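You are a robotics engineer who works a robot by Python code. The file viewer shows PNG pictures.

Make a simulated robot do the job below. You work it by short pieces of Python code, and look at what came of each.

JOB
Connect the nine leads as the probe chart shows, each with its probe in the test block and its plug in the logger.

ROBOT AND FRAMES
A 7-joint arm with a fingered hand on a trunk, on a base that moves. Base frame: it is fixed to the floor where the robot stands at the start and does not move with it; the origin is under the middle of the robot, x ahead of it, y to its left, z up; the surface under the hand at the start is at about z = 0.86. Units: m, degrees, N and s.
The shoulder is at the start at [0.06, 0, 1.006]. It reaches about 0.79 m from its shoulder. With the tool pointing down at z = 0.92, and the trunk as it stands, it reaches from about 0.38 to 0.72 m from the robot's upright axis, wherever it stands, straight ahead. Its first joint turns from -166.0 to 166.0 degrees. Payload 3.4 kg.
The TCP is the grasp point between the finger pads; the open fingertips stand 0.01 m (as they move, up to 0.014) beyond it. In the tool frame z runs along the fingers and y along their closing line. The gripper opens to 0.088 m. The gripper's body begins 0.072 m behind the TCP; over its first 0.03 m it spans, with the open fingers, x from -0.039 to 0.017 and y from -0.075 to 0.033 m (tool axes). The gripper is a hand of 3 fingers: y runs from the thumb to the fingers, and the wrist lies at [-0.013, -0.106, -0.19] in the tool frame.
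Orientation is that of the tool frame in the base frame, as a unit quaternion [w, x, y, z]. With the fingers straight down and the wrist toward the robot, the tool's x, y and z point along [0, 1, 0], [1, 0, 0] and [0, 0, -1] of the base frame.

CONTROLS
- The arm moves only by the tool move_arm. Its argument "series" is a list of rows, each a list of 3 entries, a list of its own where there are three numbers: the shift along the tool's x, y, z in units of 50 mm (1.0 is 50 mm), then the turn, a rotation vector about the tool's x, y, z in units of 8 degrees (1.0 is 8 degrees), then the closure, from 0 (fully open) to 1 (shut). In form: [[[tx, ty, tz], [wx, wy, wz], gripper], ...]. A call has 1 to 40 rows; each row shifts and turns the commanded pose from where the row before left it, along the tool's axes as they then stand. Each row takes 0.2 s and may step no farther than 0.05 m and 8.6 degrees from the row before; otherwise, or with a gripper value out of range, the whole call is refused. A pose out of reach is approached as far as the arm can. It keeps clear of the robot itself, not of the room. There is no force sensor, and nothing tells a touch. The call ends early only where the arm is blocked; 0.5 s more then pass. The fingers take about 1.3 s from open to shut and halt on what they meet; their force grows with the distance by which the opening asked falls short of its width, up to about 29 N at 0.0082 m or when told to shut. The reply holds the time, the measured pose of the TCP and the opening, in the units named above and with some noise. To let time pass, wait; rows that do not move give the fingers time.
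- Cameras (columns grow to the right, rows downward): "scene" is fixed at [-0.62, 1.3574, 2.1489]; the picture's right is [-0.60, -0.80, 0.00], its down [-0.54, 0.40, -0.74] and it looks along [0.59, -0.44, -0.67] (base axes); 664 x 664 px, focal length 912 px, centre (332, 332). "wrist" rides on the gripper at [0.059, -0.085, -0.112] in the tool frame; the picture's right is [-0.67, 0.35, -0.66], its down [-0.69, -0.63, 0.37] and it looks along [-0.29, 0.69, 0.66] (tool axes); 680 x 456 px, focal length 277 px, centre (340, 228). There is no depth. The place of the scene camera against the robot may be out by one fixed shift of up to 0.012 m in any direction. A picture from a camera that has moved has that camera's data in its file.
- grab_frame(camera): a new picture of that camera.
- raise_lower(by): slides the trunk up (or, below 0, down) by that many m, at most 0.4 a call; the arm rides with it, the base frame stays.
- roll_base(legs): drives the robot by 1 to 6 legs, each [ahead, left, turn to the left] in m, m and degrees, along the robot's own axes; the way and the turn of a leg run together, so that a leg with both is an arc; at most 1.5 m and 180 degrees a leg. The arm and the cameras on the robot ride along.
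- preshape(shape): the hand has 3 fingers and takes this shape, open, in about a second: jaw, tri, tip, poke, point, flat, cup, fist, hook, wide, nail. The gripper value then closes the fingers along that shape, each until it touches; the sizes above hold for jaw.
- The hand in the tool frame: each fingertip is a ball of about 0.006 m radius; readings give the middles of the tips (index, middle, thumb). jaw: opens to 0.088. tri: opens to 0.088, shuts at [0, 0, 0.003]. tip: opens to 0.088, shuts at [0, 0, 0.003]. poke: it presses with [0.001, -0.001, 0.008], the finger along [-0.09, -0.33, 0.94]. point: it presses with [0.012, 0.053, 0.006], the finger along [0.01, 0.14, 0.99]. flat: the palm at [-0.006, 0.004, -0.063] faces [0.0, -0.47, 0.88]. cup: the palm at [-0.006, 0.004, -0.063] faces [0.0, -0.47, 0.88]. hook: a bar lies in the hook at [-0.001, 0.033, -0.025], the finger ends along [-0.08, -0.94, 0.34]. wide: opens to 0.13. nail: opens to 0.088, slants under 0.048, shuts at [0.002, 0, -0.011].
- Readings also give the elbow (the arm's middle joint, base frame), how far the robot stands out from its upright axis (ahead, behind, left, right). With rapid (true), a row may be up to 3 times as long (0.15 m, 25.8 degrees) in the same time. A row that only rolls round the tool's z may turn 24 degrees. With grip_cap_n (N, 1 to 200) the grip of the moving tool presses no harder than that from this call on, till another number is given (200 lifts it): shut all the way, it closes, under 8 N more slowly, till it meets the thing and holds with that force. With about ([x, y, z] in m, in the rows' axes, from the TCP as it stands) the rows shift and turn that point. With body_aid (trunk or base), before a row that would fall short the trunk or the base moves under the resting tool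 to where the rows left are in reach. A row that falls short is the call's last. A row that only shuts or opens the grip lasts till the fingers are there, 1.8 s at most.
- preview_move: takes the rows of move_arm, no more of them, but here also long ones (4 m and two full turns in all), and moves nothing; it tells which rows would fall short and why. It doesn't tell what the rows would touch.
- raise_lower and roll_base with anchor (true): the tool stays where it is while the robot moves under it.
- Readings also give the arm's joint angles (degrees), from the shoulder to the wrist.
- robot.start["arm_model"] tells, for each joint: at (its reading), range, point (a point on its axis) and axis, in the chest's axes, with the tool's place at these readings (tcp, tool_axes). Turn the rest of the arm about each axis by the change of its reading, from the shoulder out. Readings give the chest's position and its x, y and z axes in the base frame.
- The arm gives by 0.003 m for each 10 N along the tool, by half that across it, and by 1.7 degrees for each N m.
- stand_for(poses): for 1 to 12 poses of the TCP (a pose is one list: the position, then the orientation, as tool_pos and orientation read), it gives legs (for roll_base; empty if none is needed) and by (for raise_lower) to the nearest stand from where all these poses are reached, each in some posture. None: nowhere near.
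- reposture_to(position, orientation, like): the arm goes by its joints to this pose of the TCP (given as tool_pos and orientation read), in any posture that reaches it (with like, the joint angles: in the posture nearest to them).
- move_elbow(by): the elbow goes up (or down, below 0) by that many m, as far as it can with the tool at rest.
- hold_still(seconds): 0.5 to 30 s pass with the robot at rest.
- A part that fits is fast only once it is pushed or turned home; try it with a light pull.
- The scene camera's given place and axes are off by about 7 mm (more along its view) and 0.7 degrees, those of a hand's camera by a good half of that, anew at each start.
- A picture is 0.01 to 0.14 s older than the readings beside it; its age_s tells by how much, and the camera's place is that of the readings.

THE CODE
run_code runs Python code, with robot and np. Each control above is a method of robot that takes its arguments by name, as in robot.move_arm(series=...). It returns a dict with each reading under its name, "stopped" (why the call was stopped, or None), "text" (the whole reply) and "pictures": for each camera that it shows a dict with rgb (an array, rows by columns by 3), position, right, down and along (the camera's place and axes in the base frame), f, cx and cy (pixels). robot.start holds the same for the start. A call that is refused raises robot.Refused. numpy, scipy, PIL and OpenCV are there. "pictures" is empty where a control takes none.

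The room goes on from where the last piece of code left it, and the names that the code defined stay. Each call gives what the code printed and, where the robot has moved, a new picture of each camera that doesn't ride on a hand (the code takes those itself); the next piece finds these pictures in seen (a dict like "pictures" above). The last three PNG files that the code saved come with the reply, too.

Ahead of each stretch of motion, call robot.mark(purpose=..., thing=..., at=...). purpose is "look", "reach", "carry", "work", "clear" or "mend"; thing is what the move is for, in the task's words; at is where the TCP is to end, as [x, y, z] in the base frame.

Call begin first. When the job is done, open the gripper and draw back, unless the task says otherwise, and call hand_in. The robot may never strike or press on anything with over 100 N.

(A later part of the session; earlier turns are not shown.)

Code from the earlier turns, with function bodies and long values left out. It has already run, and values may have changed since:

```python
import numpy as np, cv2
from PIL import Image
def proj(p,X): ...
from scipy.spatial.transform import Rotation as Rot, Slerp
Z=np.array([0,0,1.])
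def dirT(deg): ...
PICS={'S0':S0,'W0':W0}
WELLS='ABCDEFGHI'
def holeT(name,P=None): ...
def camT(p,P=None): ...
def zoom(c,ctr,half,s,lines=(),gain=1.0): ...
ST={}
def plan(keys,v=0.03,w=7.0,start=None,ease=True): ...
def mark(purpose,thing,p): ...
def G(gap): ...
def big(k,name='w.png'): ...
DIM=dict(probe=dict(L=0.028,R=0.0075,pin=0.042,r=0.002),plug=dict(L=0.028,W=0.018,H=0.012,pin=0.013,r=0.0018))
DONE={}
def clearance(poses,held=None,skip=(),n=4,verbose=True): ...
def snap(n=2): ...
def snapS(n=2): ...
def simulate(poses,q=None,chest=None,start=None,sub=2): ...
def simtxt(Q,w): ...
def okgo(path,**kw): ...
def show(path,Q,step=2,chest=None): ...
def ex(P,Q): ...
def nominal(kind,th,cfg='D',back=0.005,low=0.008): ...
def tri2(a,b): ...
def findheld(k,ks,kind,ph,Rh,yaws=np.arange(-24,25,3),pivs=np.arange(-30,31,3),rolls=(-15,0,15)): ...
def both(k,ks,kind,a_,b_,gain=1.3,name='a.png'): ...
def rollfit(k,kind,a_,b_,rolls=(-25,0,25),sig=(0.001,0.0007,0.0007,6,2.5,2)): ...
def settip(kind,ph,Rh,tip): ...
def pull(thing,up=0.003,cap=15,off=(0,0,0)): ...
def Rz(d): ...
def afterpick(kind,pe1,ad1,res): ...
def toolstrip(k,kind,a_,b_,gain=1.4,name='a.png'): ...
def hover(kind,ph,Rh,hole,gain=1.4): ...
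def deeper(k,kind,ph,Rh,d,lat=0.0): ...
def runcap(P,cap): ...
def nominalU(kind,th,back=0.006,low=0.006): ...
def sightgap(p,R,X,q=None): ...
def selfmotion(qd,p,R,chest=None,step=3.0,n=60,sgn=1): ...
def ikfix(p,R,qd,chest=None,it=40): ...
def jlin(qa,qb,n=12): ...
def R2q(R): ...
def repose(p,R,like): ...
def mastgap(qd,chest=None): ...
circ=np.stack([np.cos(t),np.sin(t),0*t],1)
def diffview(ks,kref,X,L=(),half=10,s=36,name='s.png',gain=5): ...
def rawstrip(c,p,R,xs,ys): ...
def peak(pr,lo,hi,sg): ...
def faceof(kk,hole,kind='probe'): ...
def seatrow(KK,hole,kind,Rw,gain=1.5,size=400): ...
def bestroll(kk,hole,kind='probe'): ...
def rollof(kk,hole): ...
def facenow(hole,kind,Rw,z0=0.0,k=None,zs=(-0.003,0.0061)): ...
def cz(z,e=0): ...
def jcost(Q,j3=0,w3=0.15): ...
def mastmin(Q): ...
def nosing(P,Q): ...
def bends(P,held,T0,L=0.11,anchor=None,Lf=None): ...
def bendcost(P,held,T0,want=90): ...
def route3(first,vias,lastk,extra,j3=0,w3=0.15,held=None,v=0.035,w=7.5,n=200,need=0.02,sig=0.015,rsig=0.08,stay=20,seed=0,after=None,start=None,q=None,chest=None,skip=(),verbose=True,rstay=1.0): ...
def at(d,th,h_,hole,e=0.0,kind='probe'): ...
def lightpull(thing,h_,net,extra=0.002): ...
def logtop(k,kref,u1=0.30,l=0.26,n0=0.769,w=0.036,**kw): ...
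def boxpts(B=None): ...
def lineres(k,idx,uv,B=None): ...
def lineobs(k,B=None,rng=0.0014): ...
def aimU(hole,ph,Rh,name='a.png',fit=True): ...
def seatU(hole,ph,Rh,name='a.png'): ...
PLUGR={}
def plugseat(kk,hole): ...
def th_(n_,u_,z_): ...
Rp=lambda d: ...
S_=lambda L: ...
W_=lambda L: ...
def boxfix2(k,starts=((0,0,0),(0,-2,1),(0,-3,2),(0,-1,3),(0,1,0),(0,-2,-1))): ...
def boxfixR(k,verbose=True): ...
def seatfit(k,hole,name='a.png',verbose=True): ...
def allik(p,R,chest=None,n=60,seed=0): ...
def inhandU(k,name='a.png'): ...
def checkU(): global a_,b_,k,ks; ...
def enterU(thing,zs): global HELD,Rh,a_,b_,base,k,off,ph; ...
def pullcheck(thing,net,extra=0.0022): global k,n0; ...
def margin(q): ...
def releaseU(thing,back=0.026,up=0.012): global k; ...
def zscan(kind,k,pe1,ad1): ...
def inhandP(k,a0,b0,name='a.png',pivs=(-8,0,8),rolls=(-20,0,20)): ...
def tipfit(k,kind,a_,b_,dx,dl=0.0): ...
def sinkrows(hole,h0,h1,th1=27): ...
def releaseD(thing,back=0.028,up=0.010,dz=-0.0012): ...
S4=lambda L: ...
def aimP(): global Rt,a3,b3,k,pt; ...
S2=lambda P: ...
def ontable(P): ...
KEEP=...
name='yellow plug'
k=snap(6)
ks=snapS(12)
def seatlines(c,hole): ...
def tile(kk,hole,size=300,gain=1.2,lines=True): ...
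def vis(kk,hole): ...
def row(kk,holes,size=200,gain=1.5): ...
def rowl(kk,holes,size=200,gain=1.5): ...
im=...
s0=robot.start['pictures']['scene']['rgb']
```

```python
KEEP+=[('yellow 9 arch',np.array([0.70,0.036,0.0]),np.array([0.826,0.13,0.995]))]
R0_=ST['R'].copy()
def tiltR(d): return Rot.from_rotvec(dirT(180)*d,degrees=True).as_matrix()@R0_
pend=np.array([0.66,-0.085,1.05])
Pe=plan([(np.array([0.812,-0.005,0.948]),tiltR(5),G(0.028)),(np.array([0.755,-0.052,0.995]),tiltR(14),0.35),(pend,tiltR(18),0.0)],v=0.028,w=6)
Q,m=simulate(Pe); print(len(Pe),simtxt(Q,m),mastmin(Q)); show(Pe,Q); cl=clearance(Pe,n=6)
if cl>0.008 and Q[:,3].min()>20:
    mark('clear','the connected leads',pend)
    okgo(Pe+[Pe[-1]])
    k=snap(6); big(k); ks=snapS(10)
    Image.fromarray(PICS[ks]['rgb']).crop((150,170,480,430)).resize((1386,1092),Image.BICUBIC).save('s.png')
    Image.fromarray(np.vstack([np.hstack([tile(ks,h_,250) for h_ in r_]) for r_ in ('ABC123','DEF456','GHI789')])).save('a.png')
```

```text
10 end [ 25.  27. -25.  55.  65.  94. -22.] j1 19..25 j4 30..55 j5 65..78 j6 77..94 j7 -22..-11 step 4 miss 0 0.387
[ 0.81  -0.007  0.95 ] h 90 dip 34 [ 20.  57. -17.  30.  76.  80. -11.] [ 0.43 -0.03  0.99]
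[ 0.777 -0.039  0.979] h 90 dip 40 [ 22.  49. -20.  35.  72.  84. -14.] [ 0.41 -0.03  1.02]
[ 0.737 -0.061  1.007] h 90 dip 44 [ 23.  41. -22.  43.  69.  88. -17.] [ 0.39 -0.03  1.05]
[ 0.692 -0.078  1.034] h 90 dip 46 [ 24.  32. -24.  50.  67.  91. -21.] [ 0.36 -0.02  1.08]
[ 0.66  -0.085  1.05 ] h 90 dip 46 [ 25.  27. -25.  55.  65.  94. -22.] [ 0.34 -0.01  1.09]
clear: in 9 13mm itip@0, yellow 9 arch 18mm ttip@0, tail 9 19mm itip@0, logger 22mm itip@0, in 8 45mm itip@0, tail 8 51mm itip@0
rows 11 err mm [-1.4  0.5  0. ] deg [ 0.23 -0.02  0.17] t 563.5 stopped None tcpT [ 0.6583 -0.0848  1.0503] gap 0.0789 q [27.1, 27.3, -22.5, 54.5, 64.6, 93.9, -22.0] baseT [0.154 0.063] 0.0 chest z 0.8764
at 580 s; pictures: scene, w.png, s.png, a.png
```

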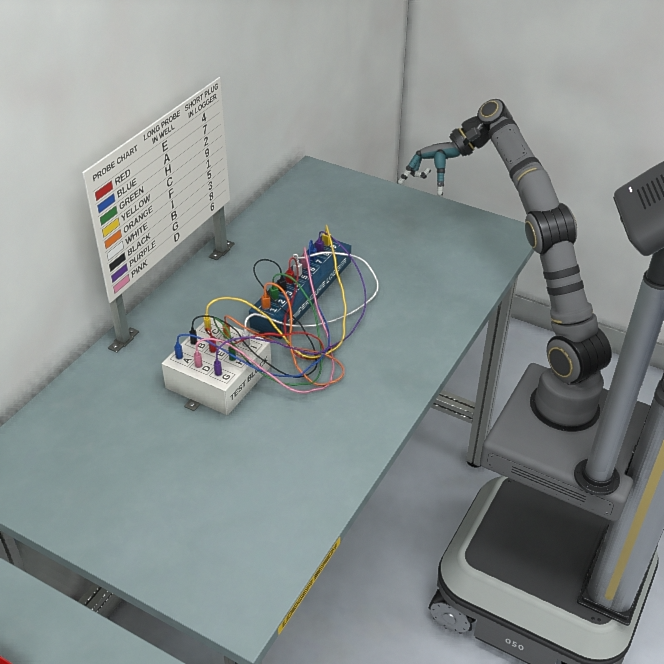

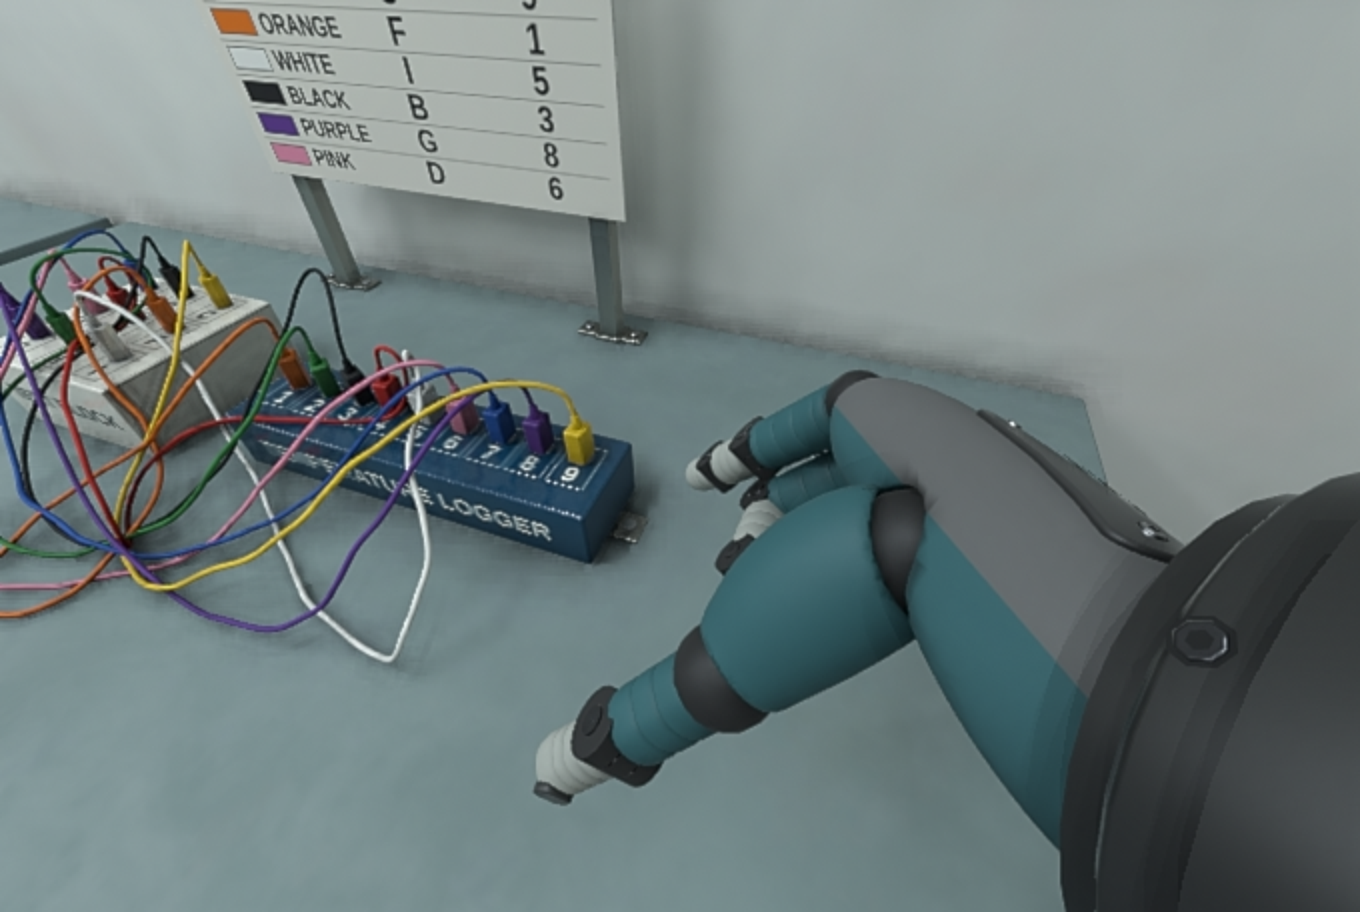

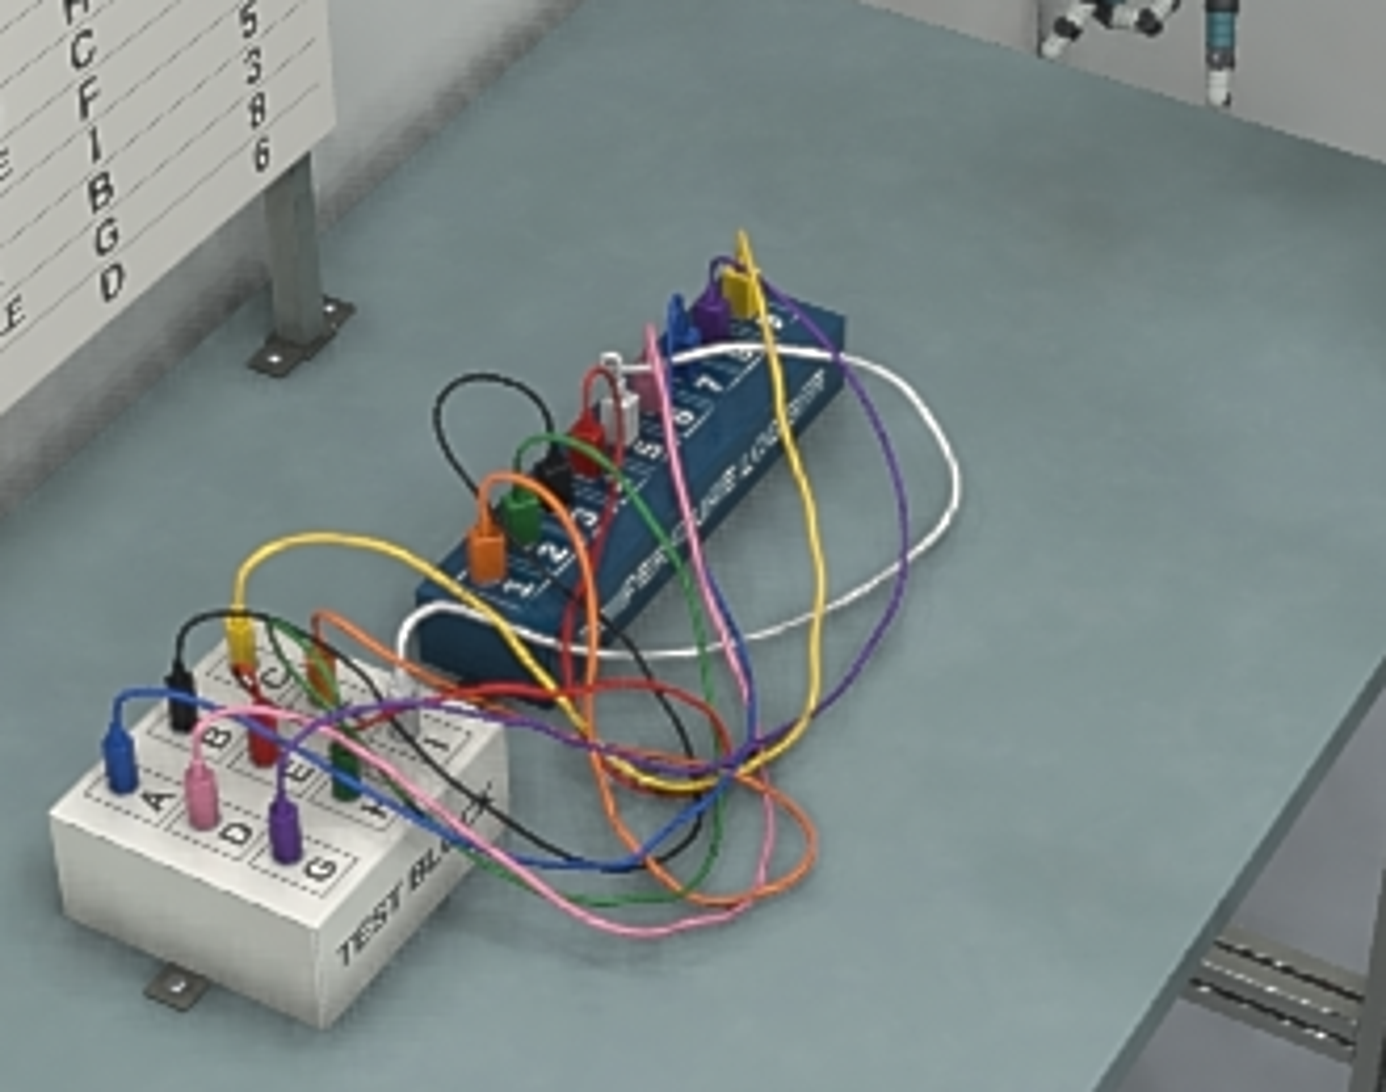

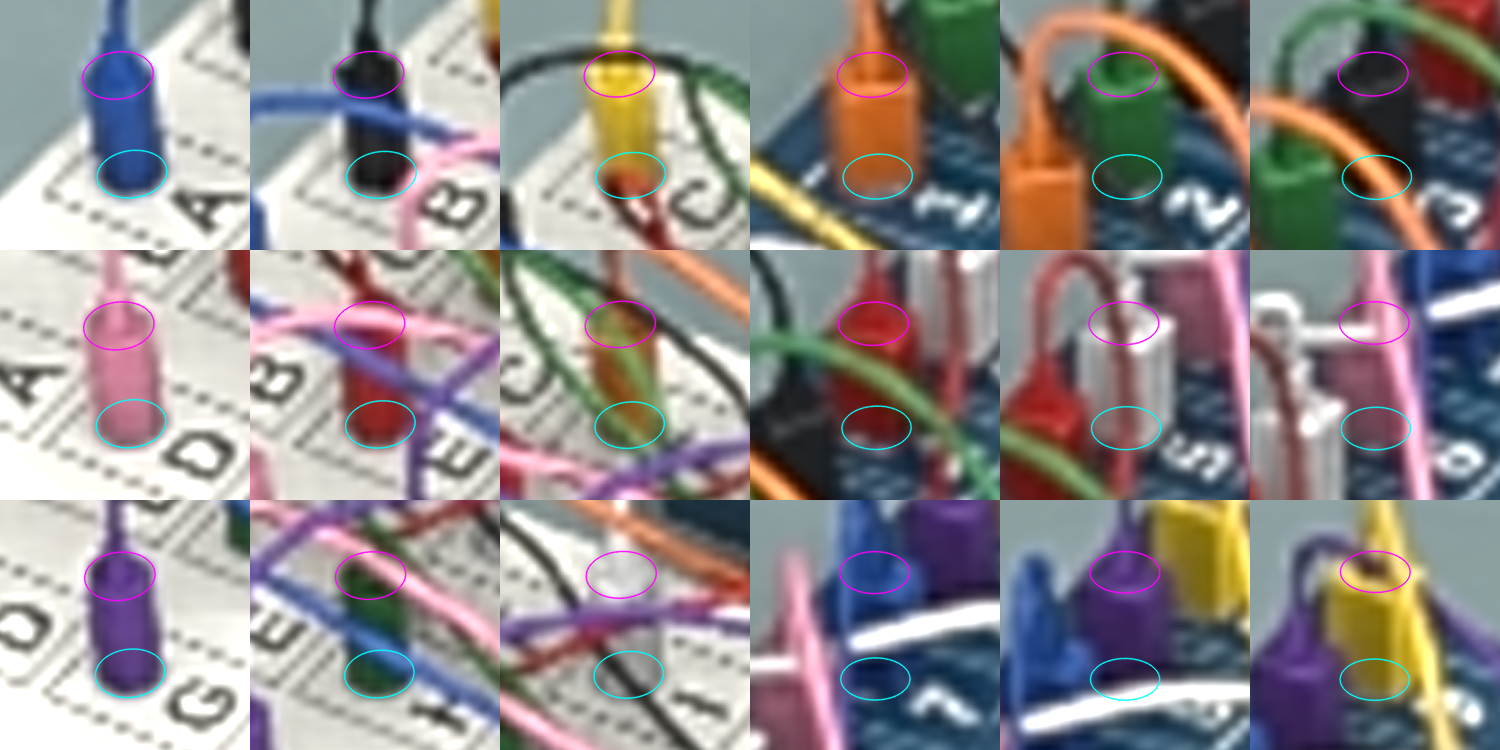

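Request:
hand_in()

```text
Handed in.
```

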